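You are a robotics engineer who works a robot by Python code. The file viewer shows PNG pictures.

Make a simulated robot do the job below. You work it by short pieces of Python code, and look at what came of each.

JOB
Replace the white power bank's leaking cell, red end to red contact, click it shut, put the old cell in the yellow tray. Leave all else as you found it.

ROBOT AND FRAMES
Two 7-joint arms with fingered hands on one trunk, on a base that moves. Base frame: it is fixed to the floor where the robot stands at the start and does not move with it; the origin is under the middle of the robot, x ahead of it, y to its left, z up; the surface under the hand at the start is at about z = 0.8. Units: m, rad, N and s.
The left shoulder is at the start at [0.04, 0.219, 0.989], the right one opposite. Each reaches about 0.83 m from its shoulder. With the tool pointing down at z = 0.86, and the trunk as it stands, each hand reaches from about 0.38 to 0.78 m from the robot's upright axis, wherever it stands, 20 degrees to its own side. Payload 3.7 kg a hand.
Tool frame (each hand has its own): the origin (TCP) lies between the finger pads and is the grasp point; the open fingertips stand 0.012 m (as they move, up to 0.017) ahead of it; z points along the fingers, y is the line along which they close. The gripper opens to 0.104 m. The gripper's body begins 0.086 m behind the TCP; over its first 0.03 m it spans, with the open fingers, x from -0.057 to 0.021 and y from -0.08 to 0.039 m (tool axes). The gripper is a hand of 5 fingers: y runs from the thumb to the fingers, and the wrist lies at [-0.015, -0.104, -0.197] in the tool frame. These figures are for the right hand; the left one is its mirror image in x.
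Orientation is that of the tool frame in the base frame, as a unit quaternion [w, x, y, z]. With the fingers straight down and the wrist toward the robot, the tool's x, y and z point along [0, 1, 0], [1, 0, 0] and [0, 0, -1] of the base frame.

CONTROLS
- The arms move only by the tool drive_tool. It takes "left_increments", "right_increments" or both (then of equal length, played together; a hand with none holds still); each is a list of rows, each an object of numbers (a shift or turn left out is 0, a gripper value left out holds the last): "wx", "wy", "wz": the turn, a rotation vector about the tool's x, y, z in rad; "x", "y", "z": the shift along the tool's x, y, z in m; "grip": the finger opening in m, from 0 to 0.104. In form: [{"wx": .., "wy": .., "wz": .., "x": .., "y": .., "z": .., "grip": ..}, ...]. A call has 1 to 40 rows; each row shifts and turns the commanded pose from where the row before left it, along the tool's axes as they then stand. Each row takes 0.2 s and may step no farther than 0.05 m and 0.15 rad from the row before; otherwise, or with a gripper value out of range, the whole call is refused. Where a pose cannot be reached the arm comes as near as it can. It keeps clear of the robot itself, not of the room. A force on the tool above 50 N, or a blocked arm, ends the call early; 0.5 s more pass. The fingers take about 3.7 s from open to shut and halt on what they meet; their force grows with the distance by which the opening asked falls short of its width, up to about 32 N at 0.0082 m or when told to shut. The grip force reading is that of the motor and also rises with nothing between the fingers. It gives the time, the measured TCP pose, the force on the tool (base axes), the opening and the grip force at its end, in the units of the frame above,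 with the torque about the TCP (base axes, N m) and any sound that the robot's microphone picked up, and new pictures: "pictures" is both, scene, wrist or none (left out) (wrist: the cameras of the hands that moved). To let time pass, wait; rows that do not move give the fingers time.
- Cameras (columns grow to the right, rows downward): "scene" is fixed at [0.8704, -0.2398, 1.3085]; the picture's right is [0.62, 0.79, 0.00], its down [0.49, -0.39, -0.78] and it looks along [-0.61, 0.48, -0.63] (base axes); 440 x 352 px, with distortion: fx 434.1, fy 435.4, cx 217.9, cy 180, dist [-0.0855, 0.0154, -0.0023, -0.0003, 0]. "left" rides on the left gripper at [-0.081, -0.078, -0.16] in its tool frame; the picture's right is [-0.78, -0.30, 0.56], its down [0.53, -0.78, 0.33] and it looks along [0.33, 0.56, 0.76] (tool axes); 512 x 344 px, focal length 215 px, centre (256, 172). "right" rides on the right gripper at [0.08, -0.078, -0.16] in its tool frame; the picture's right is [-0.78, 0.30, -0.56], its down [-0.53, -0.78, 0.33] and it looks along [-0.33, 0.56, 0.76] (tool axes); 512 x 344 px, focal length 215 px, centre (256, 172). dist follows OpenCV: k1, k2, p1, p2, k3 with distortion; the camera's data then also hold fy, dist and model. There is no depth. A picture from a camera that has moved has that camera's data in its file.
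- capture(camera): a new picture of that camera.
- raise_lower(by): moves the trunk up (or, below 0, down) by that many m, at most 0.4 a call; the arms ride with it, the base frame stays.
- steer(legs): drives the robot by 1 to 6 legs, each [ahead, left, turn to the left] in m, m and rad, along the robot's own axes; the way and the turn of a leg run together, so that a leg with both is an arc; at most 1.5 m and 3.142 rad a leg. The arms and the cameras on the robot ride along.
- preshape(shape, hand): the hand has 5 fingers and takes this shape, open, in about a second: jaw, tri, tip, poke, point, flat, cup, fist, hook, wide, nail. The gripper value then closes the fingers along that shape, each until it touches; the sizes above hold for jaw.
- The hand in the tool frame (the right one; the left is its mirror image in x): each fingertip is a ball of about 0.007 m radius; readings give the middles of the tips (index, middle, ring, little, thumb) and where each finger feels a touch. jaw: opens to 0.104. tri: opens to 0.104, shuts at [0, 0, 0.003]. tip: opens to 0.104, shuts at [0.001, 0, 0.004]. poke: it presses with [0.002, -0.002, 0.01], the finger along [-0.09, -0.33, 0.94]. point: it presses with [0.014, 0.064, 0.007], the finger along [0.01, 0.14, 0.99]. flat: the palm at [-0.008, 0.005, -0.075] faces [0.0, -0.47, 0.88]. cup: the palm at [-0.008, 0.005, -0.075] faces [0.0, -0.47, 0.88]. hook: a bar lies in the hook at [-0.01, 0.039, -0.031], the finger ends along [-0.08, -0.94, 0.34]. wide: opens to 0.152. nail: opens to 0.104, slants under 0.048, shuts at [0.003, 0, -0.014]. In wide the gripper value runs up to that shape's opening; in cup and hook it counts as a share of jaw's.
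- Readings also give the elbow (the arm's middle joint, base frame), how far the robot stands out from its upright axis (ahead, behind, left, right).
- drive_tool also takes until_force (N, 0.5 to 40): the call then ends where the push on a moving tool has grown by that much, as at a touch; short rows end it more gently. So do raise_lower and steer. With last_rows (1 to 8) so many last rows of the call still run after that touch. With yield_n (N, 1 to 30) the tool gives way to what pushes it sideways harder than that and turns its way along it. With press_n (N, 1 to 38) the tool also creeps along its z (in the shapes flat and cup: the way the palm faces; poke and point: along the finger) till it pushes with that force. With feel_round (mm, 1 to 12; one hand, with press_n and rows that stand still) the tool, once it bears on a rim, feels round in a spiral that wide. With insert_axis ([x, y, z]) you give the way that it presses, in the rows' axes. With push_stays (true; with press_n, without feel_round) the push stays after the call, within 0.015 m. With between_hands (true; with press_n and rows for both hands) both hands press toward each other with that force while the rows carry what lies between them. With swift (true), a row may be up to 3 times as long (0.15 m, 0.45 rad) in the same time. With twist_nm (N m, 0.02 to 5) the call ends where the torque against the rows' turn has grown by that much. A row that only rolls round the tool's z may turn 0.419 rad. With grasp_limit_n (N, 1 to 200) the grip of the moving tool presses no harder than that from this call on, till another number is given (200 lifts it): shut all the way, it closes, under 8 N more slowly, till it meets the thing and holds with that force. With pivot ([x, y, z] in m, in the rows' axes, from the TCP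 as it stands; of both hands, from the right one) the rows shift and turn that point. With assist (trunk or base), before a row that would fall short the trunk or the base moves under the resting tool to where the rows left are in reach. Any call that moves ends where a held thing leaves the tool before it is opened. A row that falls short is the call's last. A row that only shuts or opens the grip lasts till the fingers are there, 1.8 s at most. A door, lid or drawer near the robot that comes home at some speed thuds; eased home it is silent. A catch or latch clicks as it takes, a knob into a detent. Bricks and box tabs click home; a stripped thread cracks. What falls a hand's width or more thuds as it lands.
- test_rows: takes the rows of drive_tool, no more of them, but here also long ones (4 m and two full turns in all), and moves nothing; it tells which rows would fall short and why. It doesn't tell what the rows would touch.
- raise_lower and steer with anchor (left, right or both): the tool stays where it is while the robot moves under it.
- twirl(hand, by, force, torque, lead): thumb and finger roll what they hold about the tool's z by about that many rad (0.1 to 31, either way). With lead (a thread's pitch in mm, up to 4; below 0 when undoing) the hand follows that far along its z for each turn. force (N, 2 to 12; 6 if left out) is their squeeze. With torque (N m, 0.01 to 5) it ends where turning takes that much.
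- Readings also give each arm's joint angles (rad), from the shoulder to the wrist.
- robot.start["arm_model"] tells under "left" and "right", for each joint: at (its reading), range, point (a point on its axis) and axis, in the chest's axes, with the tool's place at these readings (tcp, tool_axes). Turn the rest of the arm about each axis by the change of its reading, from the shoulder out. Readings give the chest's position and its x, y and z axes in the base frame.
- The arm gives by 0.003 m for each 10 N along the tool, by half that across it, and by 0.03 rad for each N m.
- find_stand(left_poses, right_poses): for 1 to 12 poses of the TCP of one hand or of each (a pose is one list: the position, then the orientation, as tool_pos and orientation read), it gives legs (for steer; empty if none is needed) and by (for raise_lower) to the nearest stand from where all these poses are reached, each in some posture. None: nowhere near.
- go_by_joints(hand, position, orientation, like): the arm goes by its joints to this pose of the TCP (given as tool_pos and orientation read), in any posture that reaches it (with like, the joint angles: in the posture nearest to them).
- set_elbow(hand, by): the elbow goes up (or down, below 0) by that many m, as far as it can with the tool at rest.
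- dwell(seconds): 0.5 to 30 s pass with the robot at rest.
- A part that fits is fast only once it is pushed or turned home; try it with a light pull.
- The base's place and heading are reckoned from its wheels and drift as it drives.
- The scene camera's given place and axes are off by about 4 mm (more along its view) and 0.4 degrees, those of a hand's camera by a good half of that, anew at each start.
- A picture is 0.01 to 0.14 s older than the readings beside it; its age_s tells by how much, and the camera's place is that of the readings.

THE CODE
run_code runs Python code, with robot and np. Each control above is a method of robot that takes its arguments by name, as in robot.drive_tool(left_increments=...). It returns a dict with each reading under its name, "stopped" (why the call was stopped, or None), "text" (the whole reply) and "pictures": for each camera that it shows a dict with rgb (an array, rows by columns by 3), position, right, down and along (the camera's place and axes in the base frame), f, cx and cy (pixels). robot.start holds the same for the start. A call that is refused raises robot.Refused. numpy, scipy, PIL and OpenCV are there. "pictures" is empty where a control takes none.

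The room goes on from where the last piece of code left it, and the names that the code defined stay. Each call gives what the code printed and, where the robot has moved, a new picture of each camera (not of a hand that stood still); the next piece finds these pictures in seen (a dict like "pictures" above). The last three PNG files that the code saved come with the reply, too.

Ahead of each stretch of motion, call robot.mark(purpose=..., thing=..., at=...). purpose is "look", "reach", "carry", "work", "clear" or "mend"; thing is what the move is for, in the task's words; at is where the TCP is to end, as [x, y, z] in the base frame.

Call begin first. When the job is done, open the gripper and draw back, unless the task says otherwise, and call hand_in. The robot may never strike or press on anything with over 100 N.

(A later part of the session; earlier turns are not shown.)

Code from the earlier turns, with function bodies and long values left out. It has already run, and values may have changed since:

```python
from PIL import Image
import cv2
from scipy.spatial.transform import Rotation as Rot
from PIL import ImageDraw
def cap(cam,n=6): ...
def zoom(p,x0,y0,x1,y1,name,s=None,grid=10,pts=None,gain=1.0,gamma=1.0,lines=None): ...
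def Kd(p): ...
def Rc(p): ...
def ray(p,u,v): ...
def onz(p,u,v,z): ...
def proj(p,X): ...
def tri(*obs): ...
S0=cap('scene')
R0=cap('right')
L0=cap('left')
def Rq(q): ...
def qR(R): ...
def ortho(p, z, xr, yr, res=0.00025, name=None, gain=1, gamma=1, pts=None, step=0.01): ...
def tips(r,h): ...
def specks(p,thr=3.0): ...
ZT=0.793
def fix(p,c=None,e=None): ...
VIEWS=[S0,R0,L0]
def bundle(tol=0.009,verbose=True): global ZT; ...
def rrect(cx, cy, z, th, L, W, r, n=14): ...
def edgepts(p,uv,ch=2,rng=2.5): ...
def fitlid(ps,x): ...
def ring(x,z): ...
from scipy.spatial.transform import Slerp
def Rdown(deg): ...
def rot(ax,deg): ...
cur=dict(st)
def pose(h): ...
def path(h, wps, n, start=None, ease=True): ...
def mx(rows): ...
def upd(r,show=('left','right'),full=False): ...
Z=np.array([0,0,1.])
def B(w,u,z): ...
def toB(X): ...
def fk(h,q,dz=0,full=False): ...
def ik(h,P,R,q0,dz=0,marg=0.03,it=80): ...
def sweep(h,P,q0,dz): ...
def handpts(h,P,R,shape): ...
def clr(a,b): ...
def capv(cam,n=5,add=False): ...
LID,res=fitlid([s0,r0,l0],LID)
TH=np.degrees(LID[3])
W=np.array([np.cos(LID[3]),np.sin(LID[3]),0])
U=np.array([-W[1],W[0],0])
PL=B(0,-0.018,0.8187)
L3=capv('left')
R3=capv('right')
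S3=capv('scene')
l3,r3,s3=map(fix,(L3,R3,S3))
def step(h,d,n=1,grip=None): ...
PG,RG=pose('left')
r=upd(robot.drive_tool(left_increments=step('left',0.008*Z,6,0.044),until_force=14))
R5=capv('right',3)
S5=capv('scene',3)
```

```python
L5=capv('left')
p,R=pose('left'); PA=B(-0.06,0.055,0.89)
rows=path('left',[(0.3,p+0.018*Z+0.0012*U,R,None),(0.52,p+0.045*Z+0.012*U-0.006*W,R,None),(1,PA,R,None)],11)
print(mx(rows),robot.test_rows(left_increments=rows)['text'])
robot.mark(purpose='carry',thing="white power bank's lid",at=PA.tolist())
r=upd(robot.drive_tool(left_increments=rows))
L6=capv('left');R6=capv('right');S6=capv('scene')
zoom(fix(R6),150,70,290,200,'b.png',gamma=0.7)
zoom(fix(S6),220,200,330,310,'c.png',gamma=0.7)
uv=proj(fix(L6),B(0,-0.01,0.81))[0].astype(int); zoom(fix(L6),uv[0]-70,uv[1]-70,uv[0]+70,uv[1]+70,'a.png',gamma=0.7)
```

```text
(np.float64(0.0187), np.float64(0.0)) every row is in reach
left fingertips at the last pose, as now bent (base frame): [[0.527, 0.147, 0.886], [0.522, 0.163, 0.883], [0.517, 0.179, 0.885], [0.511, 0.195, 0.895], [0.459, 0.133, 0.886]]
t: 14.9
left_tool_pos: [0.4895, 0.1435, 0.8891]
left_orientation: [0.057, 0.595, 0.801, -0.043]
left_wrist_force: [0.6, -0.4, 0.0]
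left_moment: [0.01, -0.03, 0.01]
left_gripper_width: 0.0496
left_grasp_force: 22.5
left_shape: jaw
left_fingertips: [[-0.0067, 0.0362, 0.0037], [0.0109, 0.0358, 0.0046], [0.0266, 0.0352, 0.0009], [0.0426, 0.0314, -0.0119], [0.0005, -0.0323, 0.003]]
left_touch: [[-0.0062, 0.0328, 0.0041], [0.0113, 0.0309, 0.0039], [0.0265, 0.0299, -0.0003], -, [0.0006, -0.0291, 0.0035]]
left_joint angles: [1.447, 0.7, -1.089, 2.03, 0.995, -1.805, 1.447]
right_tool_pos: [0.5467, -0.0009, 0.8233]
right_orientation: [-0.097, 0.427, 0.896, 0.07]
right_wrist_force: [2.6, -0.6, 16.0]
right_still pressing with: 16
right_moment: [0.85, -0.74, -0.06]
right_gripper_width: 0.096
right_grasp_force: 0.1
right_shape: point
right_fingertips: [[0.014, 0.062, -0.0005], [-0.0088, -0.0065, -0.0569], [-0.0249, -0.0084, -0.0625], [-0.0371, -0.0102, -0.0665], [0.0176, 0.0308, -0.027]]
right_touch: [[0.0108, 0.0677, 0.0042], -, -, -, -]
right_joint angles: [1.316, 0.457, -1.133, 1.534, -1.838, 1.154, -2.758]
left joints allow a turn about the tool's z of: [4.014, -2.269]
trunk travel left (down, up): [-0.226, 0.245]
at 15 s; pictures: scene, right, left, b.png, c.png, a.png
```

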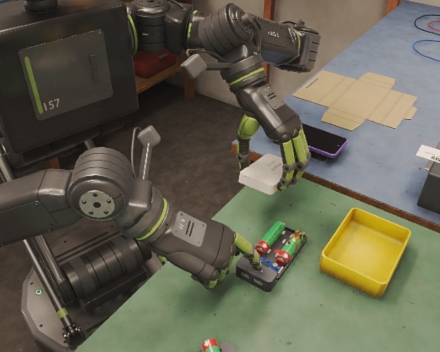

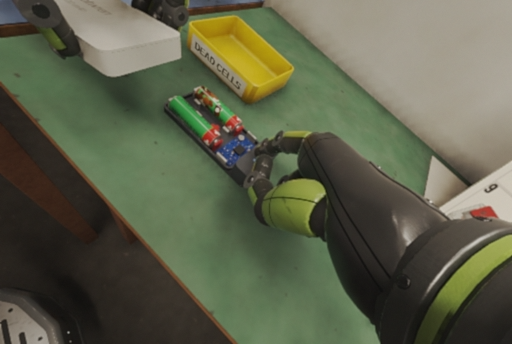

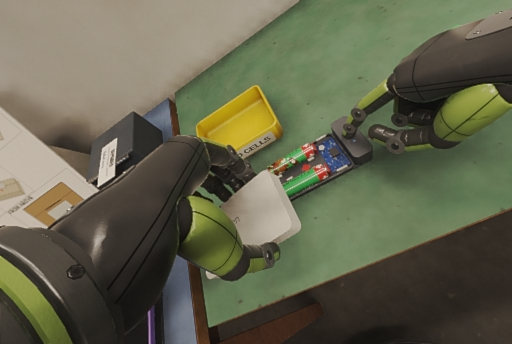

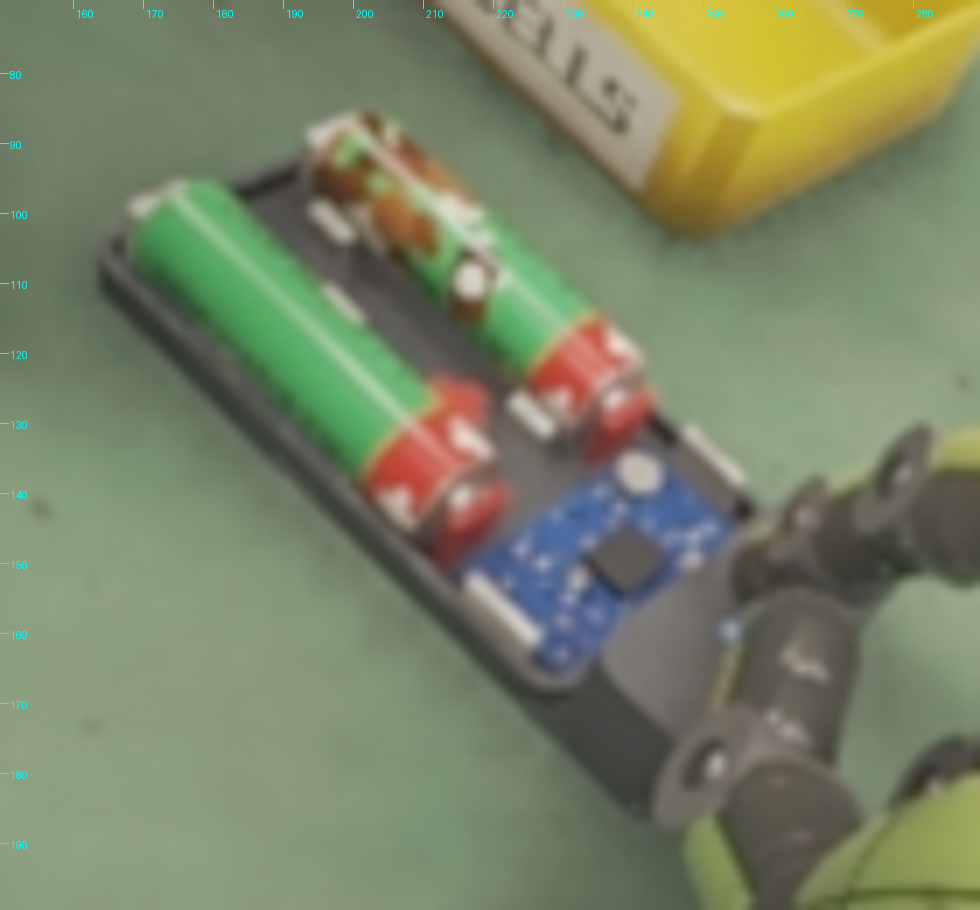

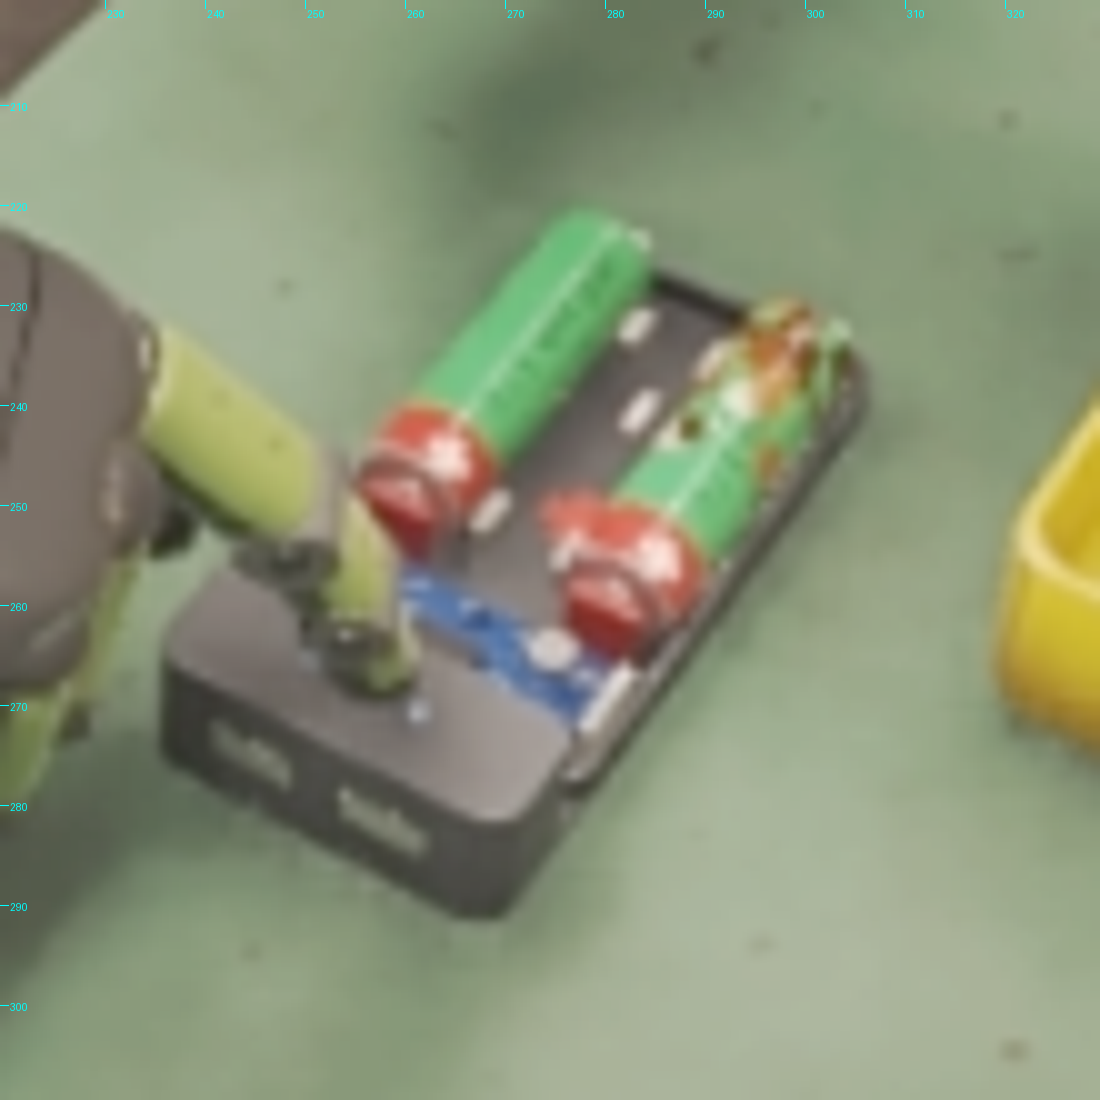

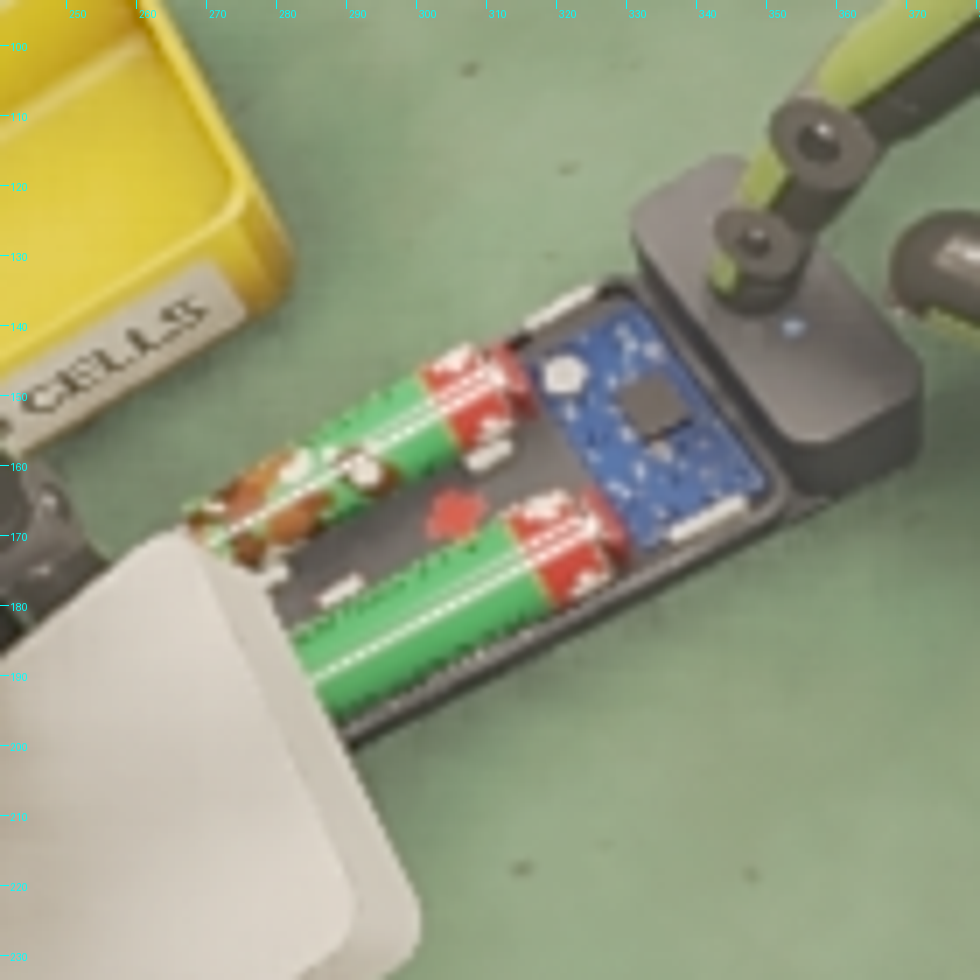

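```python
VIEWS+= [L6,R6]; bundle(0.005)
s6,r6,l6=map(fix,(S6,R6,L6))
def orthoB(p,z,wr=(-0.04,0.045),ur=(-0.085,0.065),res=0.00015,gamma=0.7,fr=None,pts=None):
    fr=fr or B
    ws=np.arange(wr[1],wr[0],-res); us=np.arange(ur[1],ur[0],-res); UU,WW=np.meshgrid(us,ws)
    X=fr(WW.reshape(-1,1),UU.reshape(-1,1),z)
    uv=proj(p,X).reshape(*WW.shape,2).astype(np.float32)
    a=(255*(p.get('f32',p['rgb'].astype(float))/255)**gamma).astype(np.uint8)
    im=Image.fromarray(cv2.remap(a,uv[...,0],uv[...,1],cv2.INTER_CUBIC)); d=ImageDraw.Draw(im)
    for w in np.arange(np.ceil(wr[0]*100),wr[1]*100)/100:
        r=(wr[1]-w)/res; d.text((2,r-4),f'{w*1000:.0f}',fill=(0,255,255))
        for u in np.arange(np.ceil(ur[0]*100),ur[1]*100)/100:
            c=(ur[1]-u)/res; d.ellipse([c-1,r-1,c+1,r+1],fill=(0,255,255)); d.text((c-8,2),f'{u*1000:.0f}',fill=(0,255,255))
    if pts is not None:
        for w,u in pts:
            r=(wr[1]-w)/res;c=(ur[1]-u)/res; d.ellipse([c-2,r-2,c+2,r+2],fill=(255,0,255))
    return im
def stack(ims,name):
    Image.fromarray(np.vstack([np.array(i) for i in ims])).save(name)
stack([orthoB(p,0.811) for p in(s6,r6,l6)],'a.png')
for nm,o in dict(cap=((s6,274.7,264.2),(r6,241,137),(l6,321,147)),plus=((s6,277.3,250.8),(r6,215,127),(l6,305.5,167)),minus=((s6,283.5,240.5),(r6,198.3,113),(l6,289.3,178)),
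  clipR=((s6,276.3,254.7),(r6,225.4,128.6),(l6,310.3,158.5)),clipM=((s6,290.7,235.3),(r6,196.8,101.2)),tabF=((s6,280.3,269.4),(r6,251.7,134.5),(l6,320.8,137.2)),tabN=((r6,221.4,156.5),(l6,341.7,167.7)),
  redF=((s6,280.3,260.2),(r6,239.7,128.3),(l6,314.3,146.5)),redN=((s6,259.3,250),(r6,218,142),(l6,327.3,168)),minF=((r6,197,87.8),(s6,301,231.3))).items():
    X,e=tri(*o); print(nm,toB(X),e)
```

```text
{'scene': array([-0.0027, -0.0021, -0.0059, -0.    ,  0.0037,  0.004 ]), 'left': array([ 0.005 , -0.0027, -0.0005,  0.0043, -0.001 ,  0.0042]), 'right': array([ 0.0013, -0.0002, -0.0021, -0.0019,  0.0056,  0.0075])} ZT 0.7993483778507227 +- 0.0006294485449544195 44
[(19, 0.07), (17, 0.07), (21, 0.08), (29, 0.08), (27, 0.08), (25, 0.08), (19, 0.07)]
[[0.7, 0.5], [0.2, 0.8], [0.0, -0.1], [-0.2, -0.2], [1.1, 1.3], [-1.0, 0.1], [-1.0, 0.7], [-0.6, 0.6], [-0.5, 0.5], [-0.3, 0.7], [-0.3, 0.9], [-1.9, -1.8], [-0.1, 0.3], [0.6, -0.7], [0.8, 0.7], [0.8, -2.4]]
cap [ 0.0165 -0.0294  0.8087] [array([-0. ,  0.1]), array([ 0. , -0.2]), array([0., 0.])]
plus [0.0044 0.0005 0.8031] [array([-0.2,  0.2]), array([-0. , -0.3]), array([-0.1, -0. ])]
minus [0.0016 0.0262 0.8027] [array([-0.,  0.]), array([-0.1,  0.1]), array([-0. , -0.1])]
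clipR [ 0.0091 -0.0105  0.8081] [array([ 0.3, -0.2]), array([-0. ,  0.1]), array([0.2, 0. ])]
clipM [0.008  0.0372 0.809 ] [array([-0. ,  0.1]), array([-0. , -0.1])]
tabF [ 0.0288 -0.0354  0.8111] [array([-0.2,  0.1]), array([0.1, 0.1]), array([-0.3, -0. ])]
tabN [-0.0243 -0.0362  0.8113] [array([-0.1,  0. ]), array([-0., -0.])]
redF [ 0.0205 -0.0216  0.8129] [array([-0.5,  0.1]), array([-0. ,  0.3]), array([-0.8, -0.3])]
redN [-0.0158 -0.0217  0.8128] [array([-0.2, -0.1]), array([-0.2,  0.5]), array([-0.5, -0.4])]
minF [0.0192 0.0504 0.8136] [array([-0. , -0.1]), array([-0.,  0.])]
at 15 s; pictures: a.png
```

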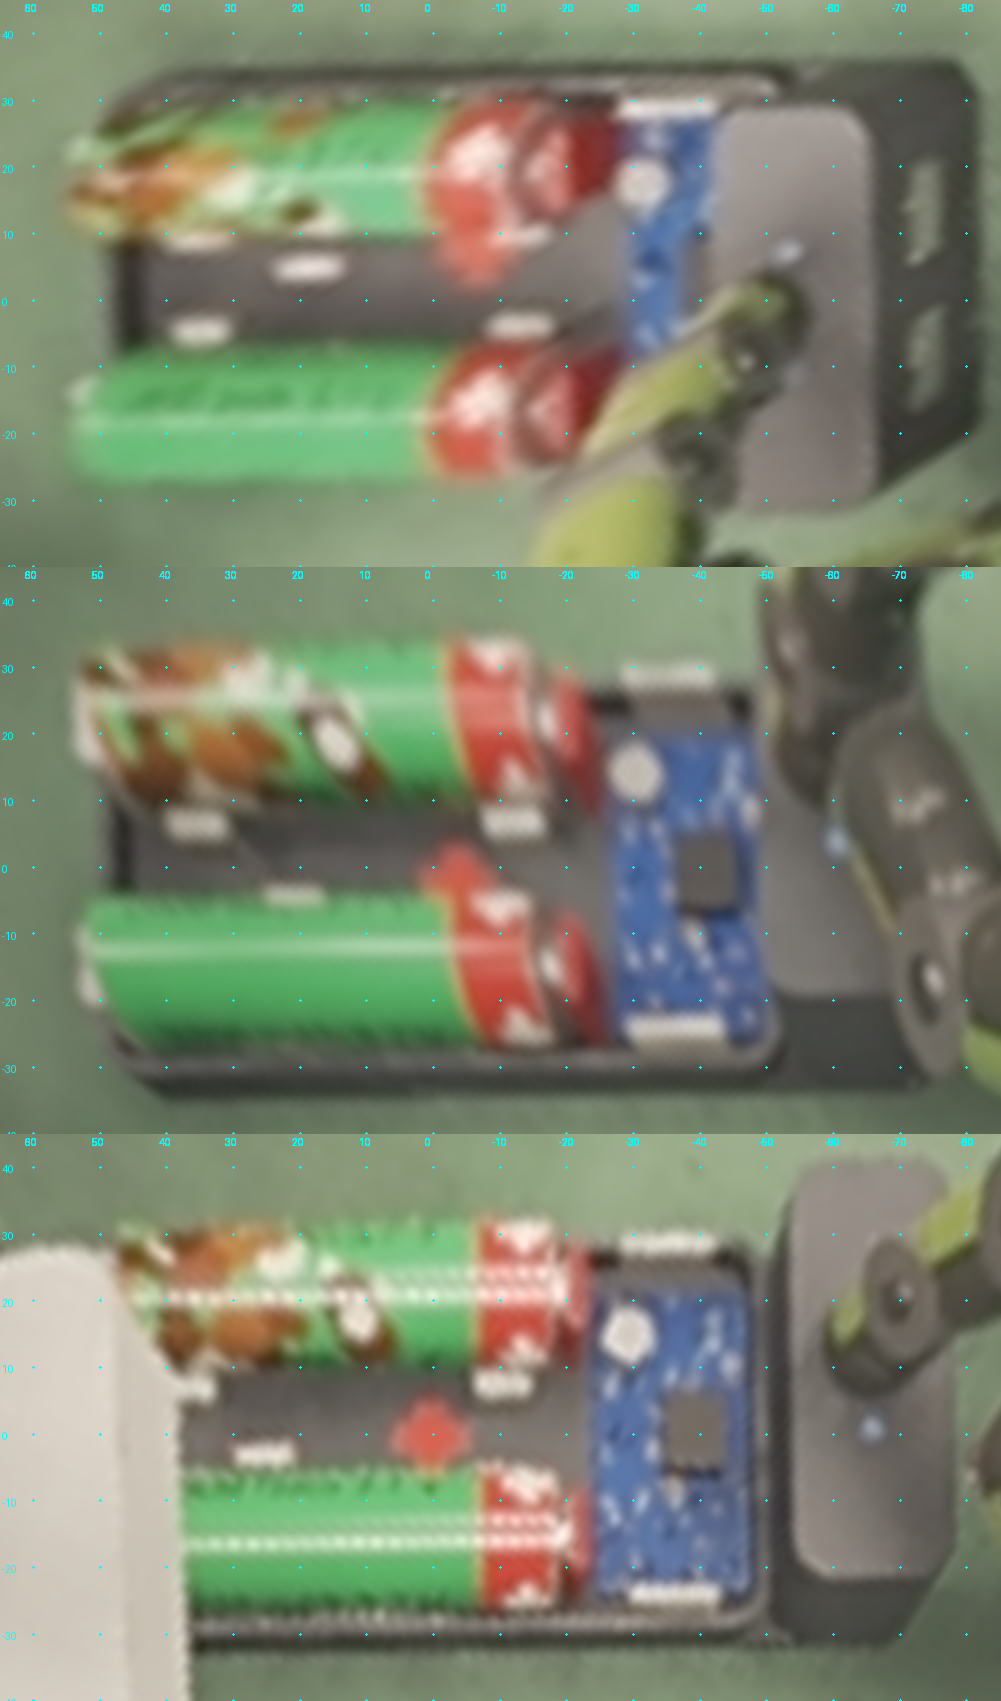

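```python
def cyl_lines(p,c,a,L=0.065,r=0.0092,band=0.0125):
    # a: unit axis toward the red end
    a=np.array(a,float);a/=np.linalg.norm(a); e1=np.cross(a,Z);e1/=np.linalg.norm(e1);e2=np.cross(e1,a)
    t=np.linspace(0,2*np.pi,41)[:,None]; out=[]
    for s in(-L/2,L/2-band,L/2): out.append(proj(p,c+s*a+r*(np.cos(t)*e1+np.sin(t)*e2)))
    v=p['position']-c; v=v-(v@a)*a; d=np.linalg.norm(v); v/=d; n=np.cross(a,v)
    for sg in(-1,1):
        o=r*(r/d*v+sg*np.sqrt(1-(r/d)**2)*n); out.append(proj(p,[c+o-a*L/2,c+o+a*L/2]))
    return out
def crop(p,X,half,name=None,s=None,**k):
    uv=proj(p,X)[0].round().astype(int); zoom(p,uv[0]-half,uv[1]-half,uv[0]+half,uv[1]+half,name or '_t.bmp',s=s,**k); return Image.open(name or '_t.bmp').copy()
def side(ims,name):
    h=max(i.size[1] for i in ims); o=Image.new('RGB',(sum(i.size[0] for i in ims),h)); x=0
    for i in ims: o.paste(i,(x,0)); x+=i.size[0]
    o.save(name)
hd=lambda d:np.array([np.cos(np.radians(d)),np.sin(np.radians(d)),0])
OLD=B(0.0198,0.0148,0.8115); OA=-hd(TH+90+0.8); GOOD=B(-0.0166,0.0143,0.8115)
side([crop(p,B(0,0.012,0.81),h,s=s,gamma=0.7,lines=cyl_lines(p,OLD,OA)+cyl_lines(p,GOOD,OA)) for p,h,s in((s6,33,10),(r6,42,8),(l6,42,8))],'a.png')
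s0,r0,l5=fix(S0),fix(R0),fix(L5)
NEW=np.array([0.6615,-0.0845,0.8125]);NA=hd(161)
side([crop(p,NEW,h,s=s,gamma=0.7,lines=cyl_lines(p,NEW,NA)) for p,h,s in((s0,33,10),(r0,24,14),(l5,42,8))],'b.png')
```

```text
at 15 s; pictures: none, as the robot has not moved
```

View /workdir/runs/start0/a.png

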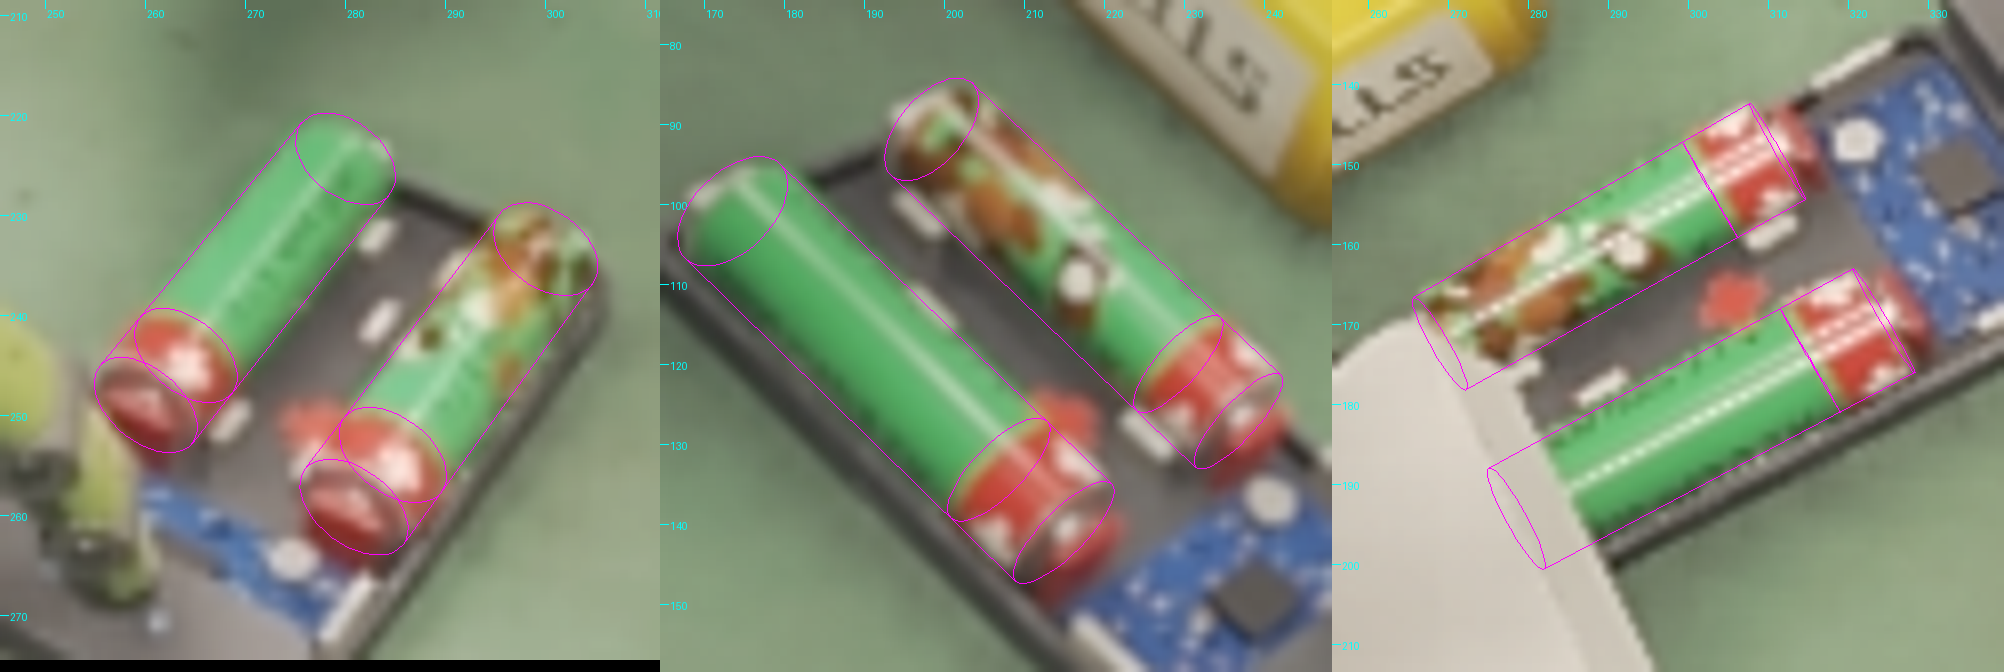

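View /workdir/runs/start0/b.png

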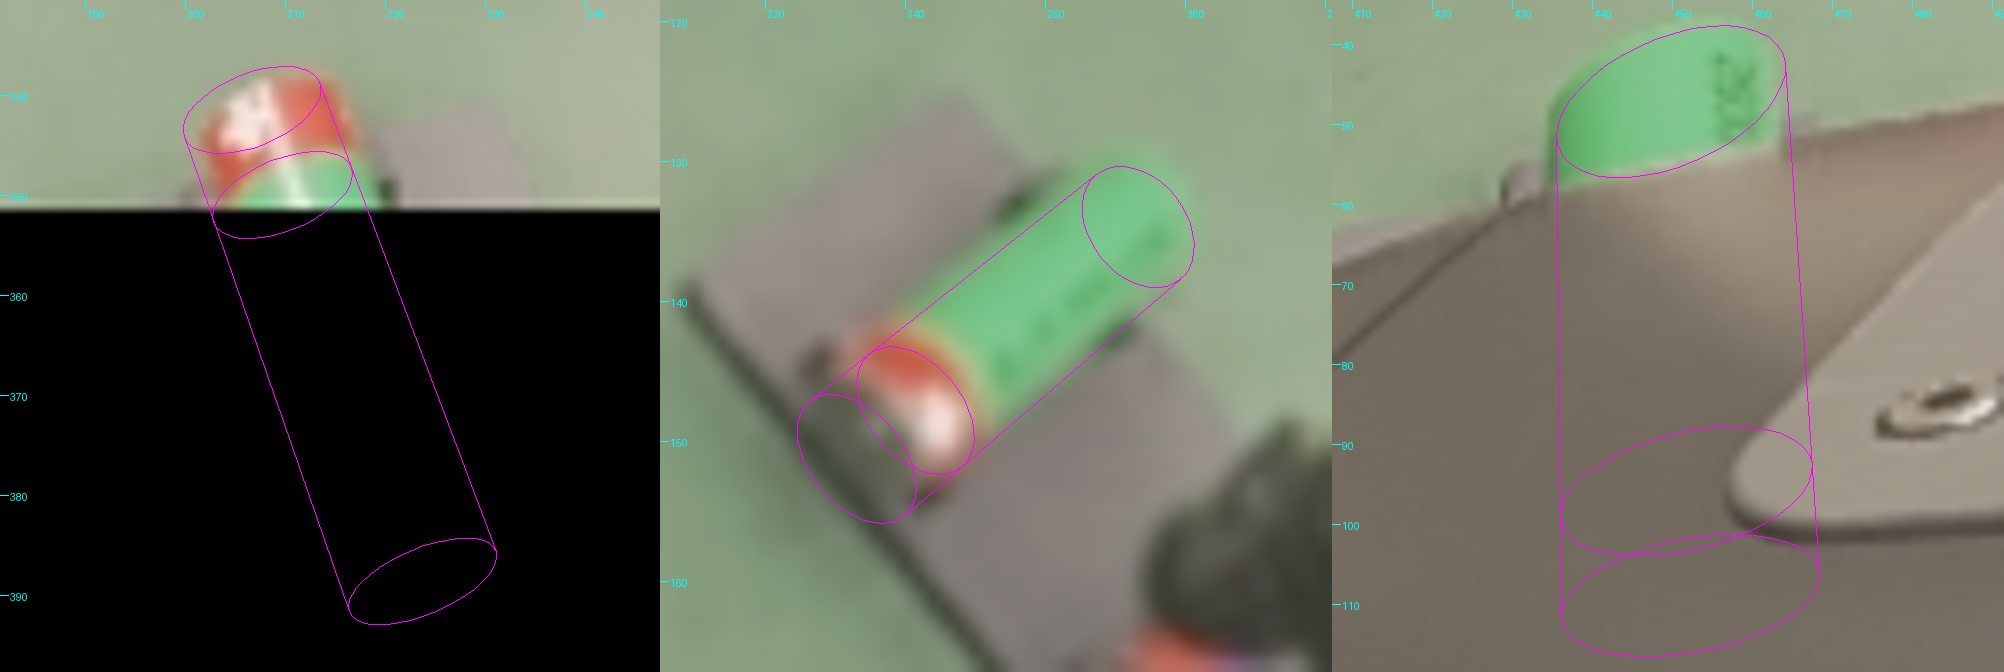

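```python
NEW=np.array([0.664,-0.0835,0.8135])
def Rcell(a,lean,roll=0):
    # left hand: tool -x toward the red end (a); wrist leaned toward the red end by lean
    th=np.degrees(np.arctan2(a[1],a[0]))+90
    return Rdown(th)@rot([1,0,0],roll)@rot([0,1,0],lean)
q=np.array(cur['left_joint angles'])
for lean in(15,25,30,35,40,45):
    R=Rcell(NA,lean); P=NEW+0.002*Z-R@[0,0,0.004]
    out=[]
    for dz in(0,[0.05,0,0],[0.08,0,0]):
        qq=q.copy();p0,R0_=pose('left'); sl=Slerp([0,1],Rot.from_matrix([R0_,R]))
        for s in np.linspace(0,1,15): qq,e=ik('left',p0+(P-p0)*s,sl(s).as_matrix(),qq,dz)
        out.append((np.round(qq,2).tolist(),round(e,4)))
    print(lean,R[:,2],out)
ortho(fix(L0),ZT,(0.36,0.80),(-0.02,0.34),res=0.0005,name='a.png',step=0.02)
ortho(fix(S6),ZT,(0.36,0.80),(-0.02,0.34),res=0.0005,name='b.png',step=0.02)
print(tri((s0,231.5,141.5),(r6,0,0))[0], tri((s0,267,163.5),(fix(L0),352.5,249)))
```

```text
15 [ 0.2447 -0.0843 -0.9659] [([1.58, -0.27, -1.09, 0.06, 1.75, -1.38, -1.71], np.float64(0.0433)), ([1.53, -0.15, -1.12, 0.4, 1.73, -1.36, -1.5], np.float64(0.0001)), ([1.46, 0.01, -1.16, 0.8, 1.71, -1.32, -1.28], np.float64(0.0002))]
25 [ 0.3996 -0.1376 -0.9063] [([1.6, -0.31, -1.07, 0.06, 1.78, -1.27, -1.87], np.float64(0.0088)), ([1.45, 0.06, -1.2, 0.86, 1.71, -1.15, -1.37], np.float64(0.0001)), ([1.43, 0.15, -1.23, 1.08, 1.68, -1.11, -1.22], np.float64(0.0001))]
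30 [ 0.4728 -0.1628 -0.866 ] [([1.49, -0.09, -1.15, 0.46, 1.76, -1.14, -1.67], np.float64(0.0001)), ([1.43, 0.13, -1.25, 0.99, 1.7, -1.04, -1.34], np.float64(0.0001)), ([1.43, 0.21, -1.29, 1.19, 1.66, -1.0, -1.2], np.float64(0.0001))]
35 [ 0.5423 -0.1867 -0.8192] [([1.45, 0.02, -1.21, 0.69, 1.76, -1.02, -1.61], np.float64(0.0)), ([1.43, 0.19, -1.31, 1.11, 1.7, -0.92, -1.33], np.float64(0.0001)), ([1.44, 0.27, -1.36, 1.29, 1.65, -0.88, -1.19], np.float64(0.0001))]
40 [ 0.6078 -0.2093 -0.766 ] [([1.43, 0.09, -1.27, 0.84, 1.77, -0.9, -1.58], np.float64(0.0)), ([1.45, 0.25, -1.39, 1.21, 1.7, -0.79, -1.31], np.float64(0.0001)), ([1.48, 0.31, -1.46, 1.38, 1.64, -0.74, -1.16], np.float64(0.0002))]
45 [ 0.6686 -0.2302 -0.7071] [([1.43, 0.16, -1.35, 0.96, 1.79, -0.76, -1.58], np.float64(0.0)), ([1.49, 0.3, -1.51, 1.29, 1.71, -0.63, -1.3], np.float64(0.0)), ([1.54, 0.35, -1.6, 1.45, 1.63, -0.56, -1.12], np.float64(0.0))]
[0.4367 0.1214 0.9226] (array([0.3883, 0.256 , 0.799 ]), [array([-0.2,  0. ]), array([-0.3, -0.1])])
at 15 s; pictures: a.png, b.png
```

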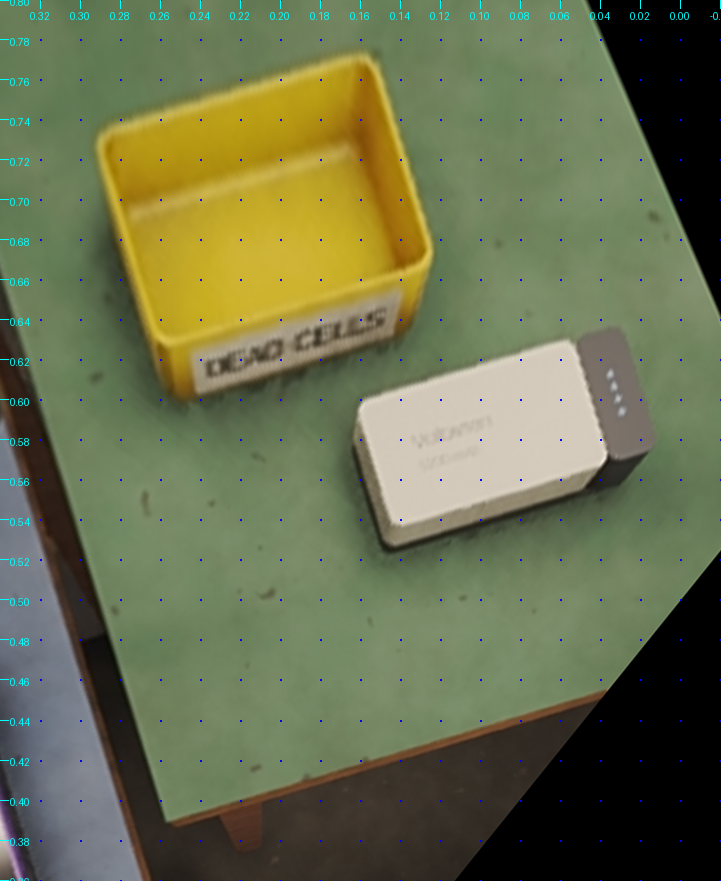

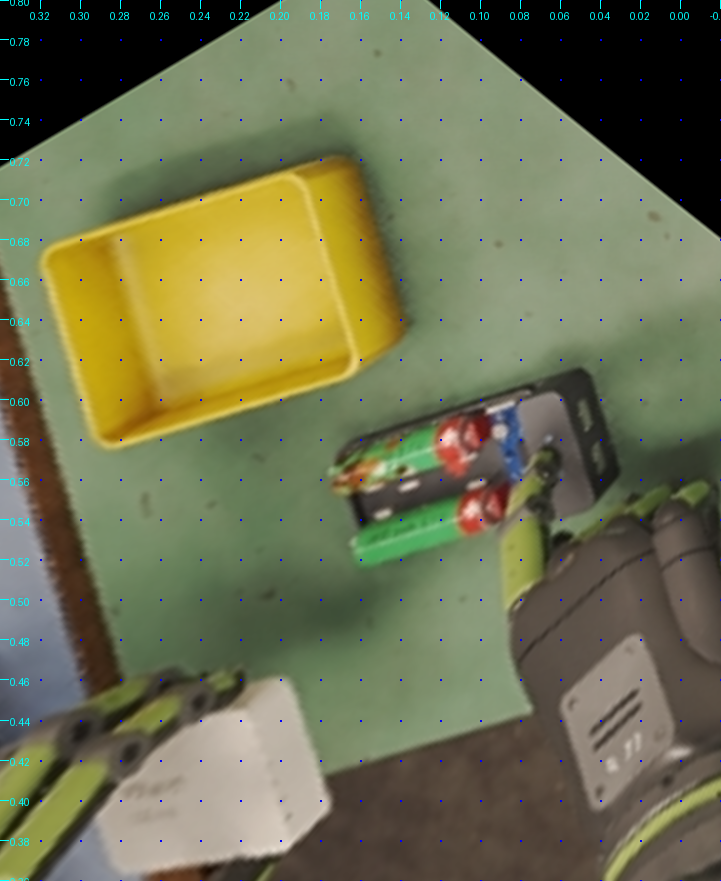

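```python
print(cur['left_elbow'])
p,R=pose('left'); PK=B(-0.068,0.085,0.811)
robot.mark(purpose='carry',thing="white power bank's lid, set down beside it",at=PK.tolist())
r=robot.drive_tool(left_increments=path('left',[(0.6,PK+0.035*Z,RG,None),(1,PK+0.007*Z,RG,None)],7)); cur.update(r); print(r['stopped'],toB(pose('left')[0]),r['left_wrist_force'],r['left_elbow'])
d=PK[2]-0.003-pose('left')[0][2]
r=upd(robot.drive_tool(left_increments=step('left',d*Z,6),until_force=2.5),show=('left',))
print(toB(pose('left')[0]),toB(tips(cur,'left')))
```

```text
[0.294, 0.41, 0.9673]
None [-0.0671  0.0847  0.8184] [0.4, -0.2, 2.6] [0.2559, 0.4434, 0.9284]
t: 18.3
left_tool_pos: [0.4766, 0.1695, 0.8146]
left_orientation: [0.053, 0.601, 0.797, -0.04]
left_wrist_force: [0.8, -0.1, 1.1]
left_moment: [0.25, -0.02, -0.02]
left_gripper_width: 0.0501
left_grasp_force: 23.4
left_shape: jaw
left_fingertips: [[-0.0067, 0.0362, 0.0037], [0.0111, 0.0351, 0.0025], [0.0282, 0.0345, -0.0009], [0.0417, 0.0316, -0.0113], [0.0004, -0.0332, 0.0034]]
left_touch: [[-0.0052, 0.0325, 0.0045], [0.0113, 0.0302, 0.0039], [0.0273, 0.0302, 0.0004], [0.0435, 0.029, -0.0078], [-0.0005, -0.0291, 0.0034]]
left_joint angles: [1.262, 0.831, -1.134, 2.142, 0.859, -1.67, 1.454]
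left joints allow a turn about the tool's z of: [4.189, -1.745]
trunk travel left (down, up): [-0.226, 0.245]
stopped in row 5 (left hand): the force on the tool changed by as much as was asked; the commanded pose now lies on the row's line, as far along as the tool got
[-0.0669  0.0847  0.8146] [[-0.0308  0.077   0.8118]
 [-0.0317  0.0949  0.8106]
 [-0.0321  0.1123  0.8118]
 [-0.0348  0.1271  0.8203]
 [-0.1001  0.0851  0.8112]]
at 18 s; pictures: scene, right, left
```

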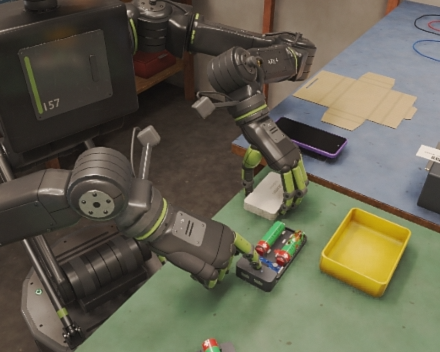

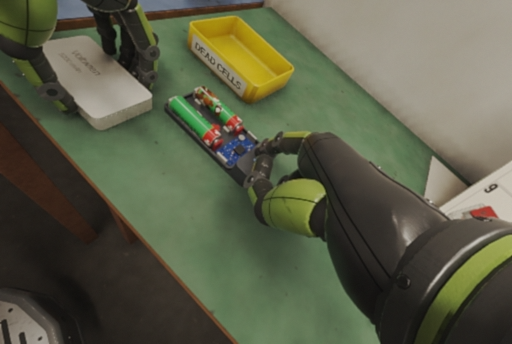

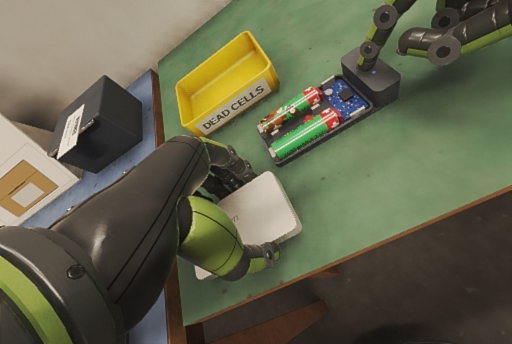

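```python
L7=capv('left',add=True)
p,R=pose('left')
robot.mark(purpose='clear',thing="white power bank's lid",at=(p+0.045*Z).tolist())
rows=step('left',-0.0025*Z,2,0.055)+[{'grip':0.074}]+path('left',[(0.5,p+0.02*Z,R,None),(1,p+0.045*Z+0.015*W-0.012*U,R,None)],4,start=(p-0.0025*Z,R))
r=upd(robot.drive_tool(left_increments=rows),show=('left',))
robot.mark(purpose='reach',thing='leaking cell',at=(OLD+0.006*Z).tolist())
r=upd(robot.preshape(shape='tip',hand='left'),show=('left',))
l7=fix(L7)
crop(l7,B(0,0,0.81),75,'a.png',gamma=0.7);crop(l7,B(0,0.01,0.81),55,'b.png',gamma=0.7,lines=cyl_lines(l7,OLD,OA)+cyl_lines(l7,GOOD,OA));
```

```text
t: 20.5
left_tool_pos: [0.4965, 0.1616, 0.8604]
left_orientation: [0.054, 0.6, 0.797, -0.043]
left_wrist_force: [0.2, -0.2, 0.0]
left_moment: [0.0, 0.02, 0.02]
left_gripper_width: 0.0753
left_grasp_force: 0.0
left_shape: jaw
left_fingertips: [[-0.0056, 0.044, 0.0039], [0.0111, 0.0442, 0.0037], [0.0281, 0.0436, 0.0], [0.0432, 0.0455, -0.014], [-0.0001, -0.0454, 0.0022]]
left_joint angles: [1.358, 0.761, -1.08, 2.04, 0.941, -1.733, 1.395]
left joints allow a turn about the tool's z of: [4.014, -2.269]
trunk travel left (down, up): [-0.226, 0.245]
t: 21.4
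left_tool_pos: [0.496, 0.1617, 0.8601]
left_orientation: [0.054, 0.6, 0.797, -0.043]
left_wrist_force: [-0.1, -0.6, -0.1]
left_moment: [0.02, 0.01, -0.01]
left_gripper_width: 0.104
left_grasp_force: 0.0
left_shape: tip
left_fingertips: [[0.0003, 0.0586, 0.0019], [0.0088, -0.004, -0.0434], [0.0253, -0.0064, -0.0531], [0.0373, -0.0096, -0.0564], [-0.0001, -0.0596, 0.0019]]
left_joint angles: [1.356, 0.761, -1.08, 2.044, 0.939, -1.733, 1.396]
trunk travel left (down, up): [-0.226, 0.245]
at 21 s; pictures: scene, right, left, a.png, b.png
```

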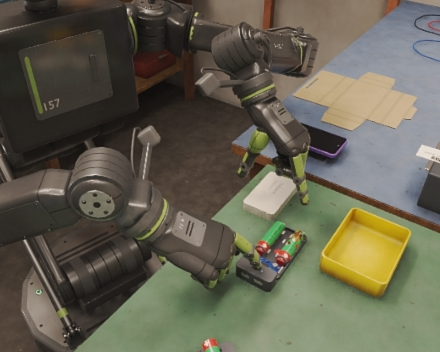

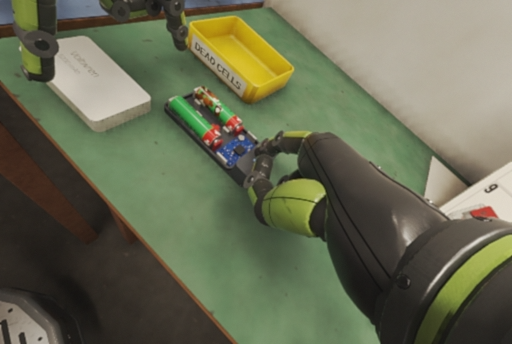

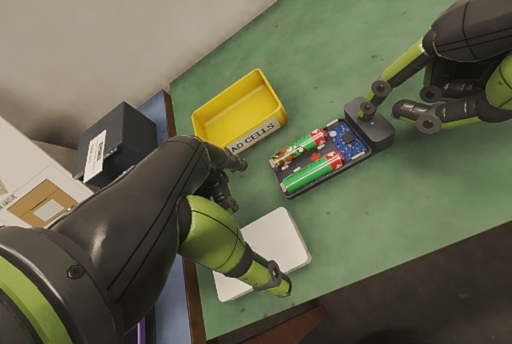

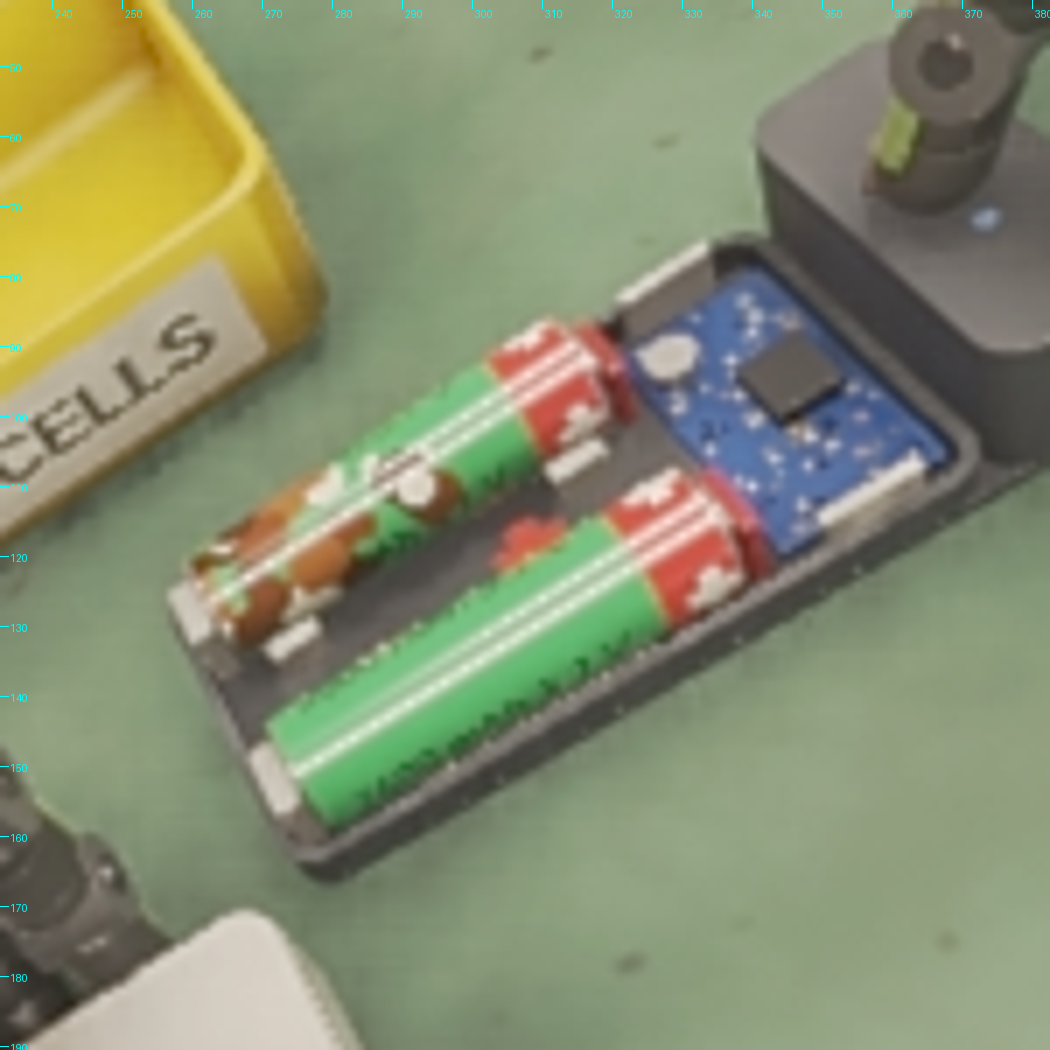

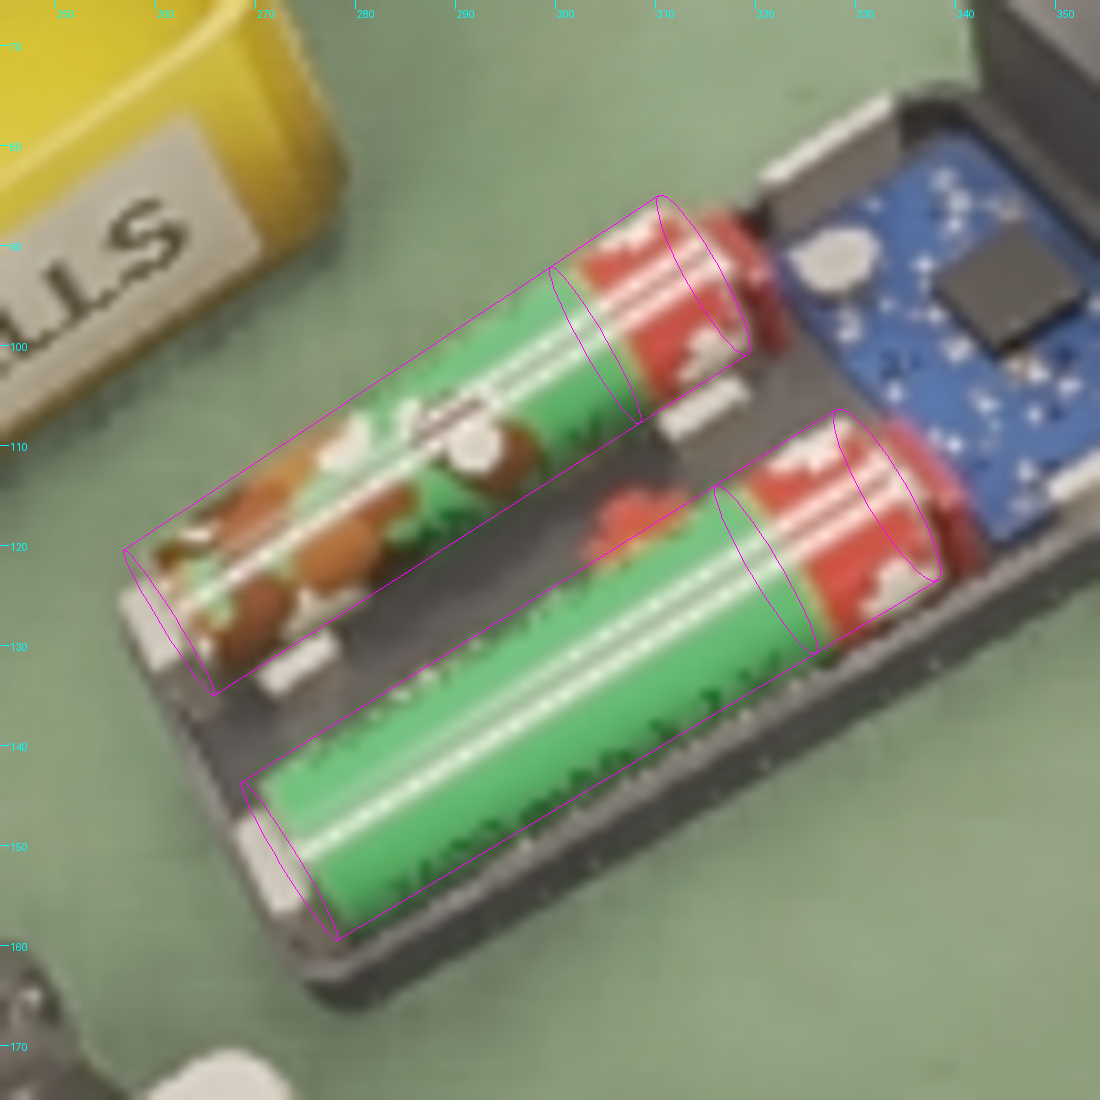

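```python
L8=capv('left',add=True);S8=capv('scene');R8=capv('right')
OLD=B(0.0198,0.0142,0.8115)
RO=Rcell(OA,0); PO=OLD+0.0055*Z
rows=path('left',[(0.65,PO+0.04*Z-0.006*W+0.005*U,RO,0.024),(1,PO+0.02*Z+0.0015*W,RO,0.024)],12)
t=robot.test_rows(left_increments=rows+[{'z':0.02}])['text'];print(mx(rows),t)
assert 'every row' in t
r=upd(robot.drive_tool(left_increments=rows))
print(toB(pose('left')[0]),toB(tips(cur,'left')))
L9=capv('left',add=True);R9=capv('right');S9=capv('scene')
l9,r9,s9=map(fix,(L9,R9,S9))
for p,n,h in((l9,'a.png',50),(r9,'b.png',55),(s9,'c.png',45)): crop(p,OLD+0.01*Z,h,n,gamma=0.7,pts=proj(p,tips(cur,'left')[[0,4]]),lines=cyl_lines(p,OLD,OA))
```

```text
(np.float64(0.0141), np.float64(0.023)) every row is in reach
left fingertips at the last pose, as now bent (base frame): [[0.637, 0.147, 0.814], [0.574, 0.136, 0.86], [0.566, 0.15, 0.869], [0.56, 0.161, 0.872], [0.525, 0.111, 0.815]]
t: 24.3
left_tool_pos: [0.5797, 0.1306, 0.8362]
left_orientation: [0.0, 0.589, 0.808, -0.001]
left_wrist_force: [0.1, 0.2, -0.3]
left_moment: [0.0, -0.01, 0.01]
left_gripper_width: 0.0238
left_grasp_force: 0.1
left_shape: tip
left_fingertips: [[-0.0007, 0.0186, 0.0049], [0.0095, -0.004, -0.0473], [0.0245, -0.0071, -0.0563], [0.0368, -0.0082, -0.0628], [-0.0006, -0.0199, 0.003]]
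left_joint angles: [1.429, 0.492, -1.225, 1.614, 0.815, -1.693, 1.264]
right_tool_pos: [0.546, -0.0014, 0.8232]
right_orientation: [-0.096, 0.425, 0.897, 0.07]
right_wrist_force: [1.4, 0.0, 17.0]
right_still pressing with: 16
right_moment: [0.79, -0.74, -0.01]
right_gripper_width: 0.0
right_grasp_force: 0.1
right_shape: point
right_fingertips: [[0.0143, 0.0626, -0.0002], [-0.0088, -0.0065, -0.0569], [-0.0249, -0.0084, -0.0625], [-0.0371, -0.0102, -0.0665], [0.0176, 0.0308, -0.027]]
right_touch: [[0.0113, 0.0678, 0.0044], -, -, -, -]
right_joint angles: [1.316, 0.457, -1.133, 1.536, -1.838, 1.154, -2.759]
left joints allow a turn about the tool's z of: [2.443, -1.745]
trunk travel left (down, up): [-0.226, 0.245]
[0.0206 0.0177 0.8362] [[0.0392 0.0173 0.8313]
 [0.0165 0.0272 0.8835]
 [0.0131 0.0421 0.8925]
 [0.0118 0.0544 0.899 ]
 [0.0007 0.0167 0.8332]]
at 24 s; pictures: scene, right, left, a.png, b.png, c.png
```

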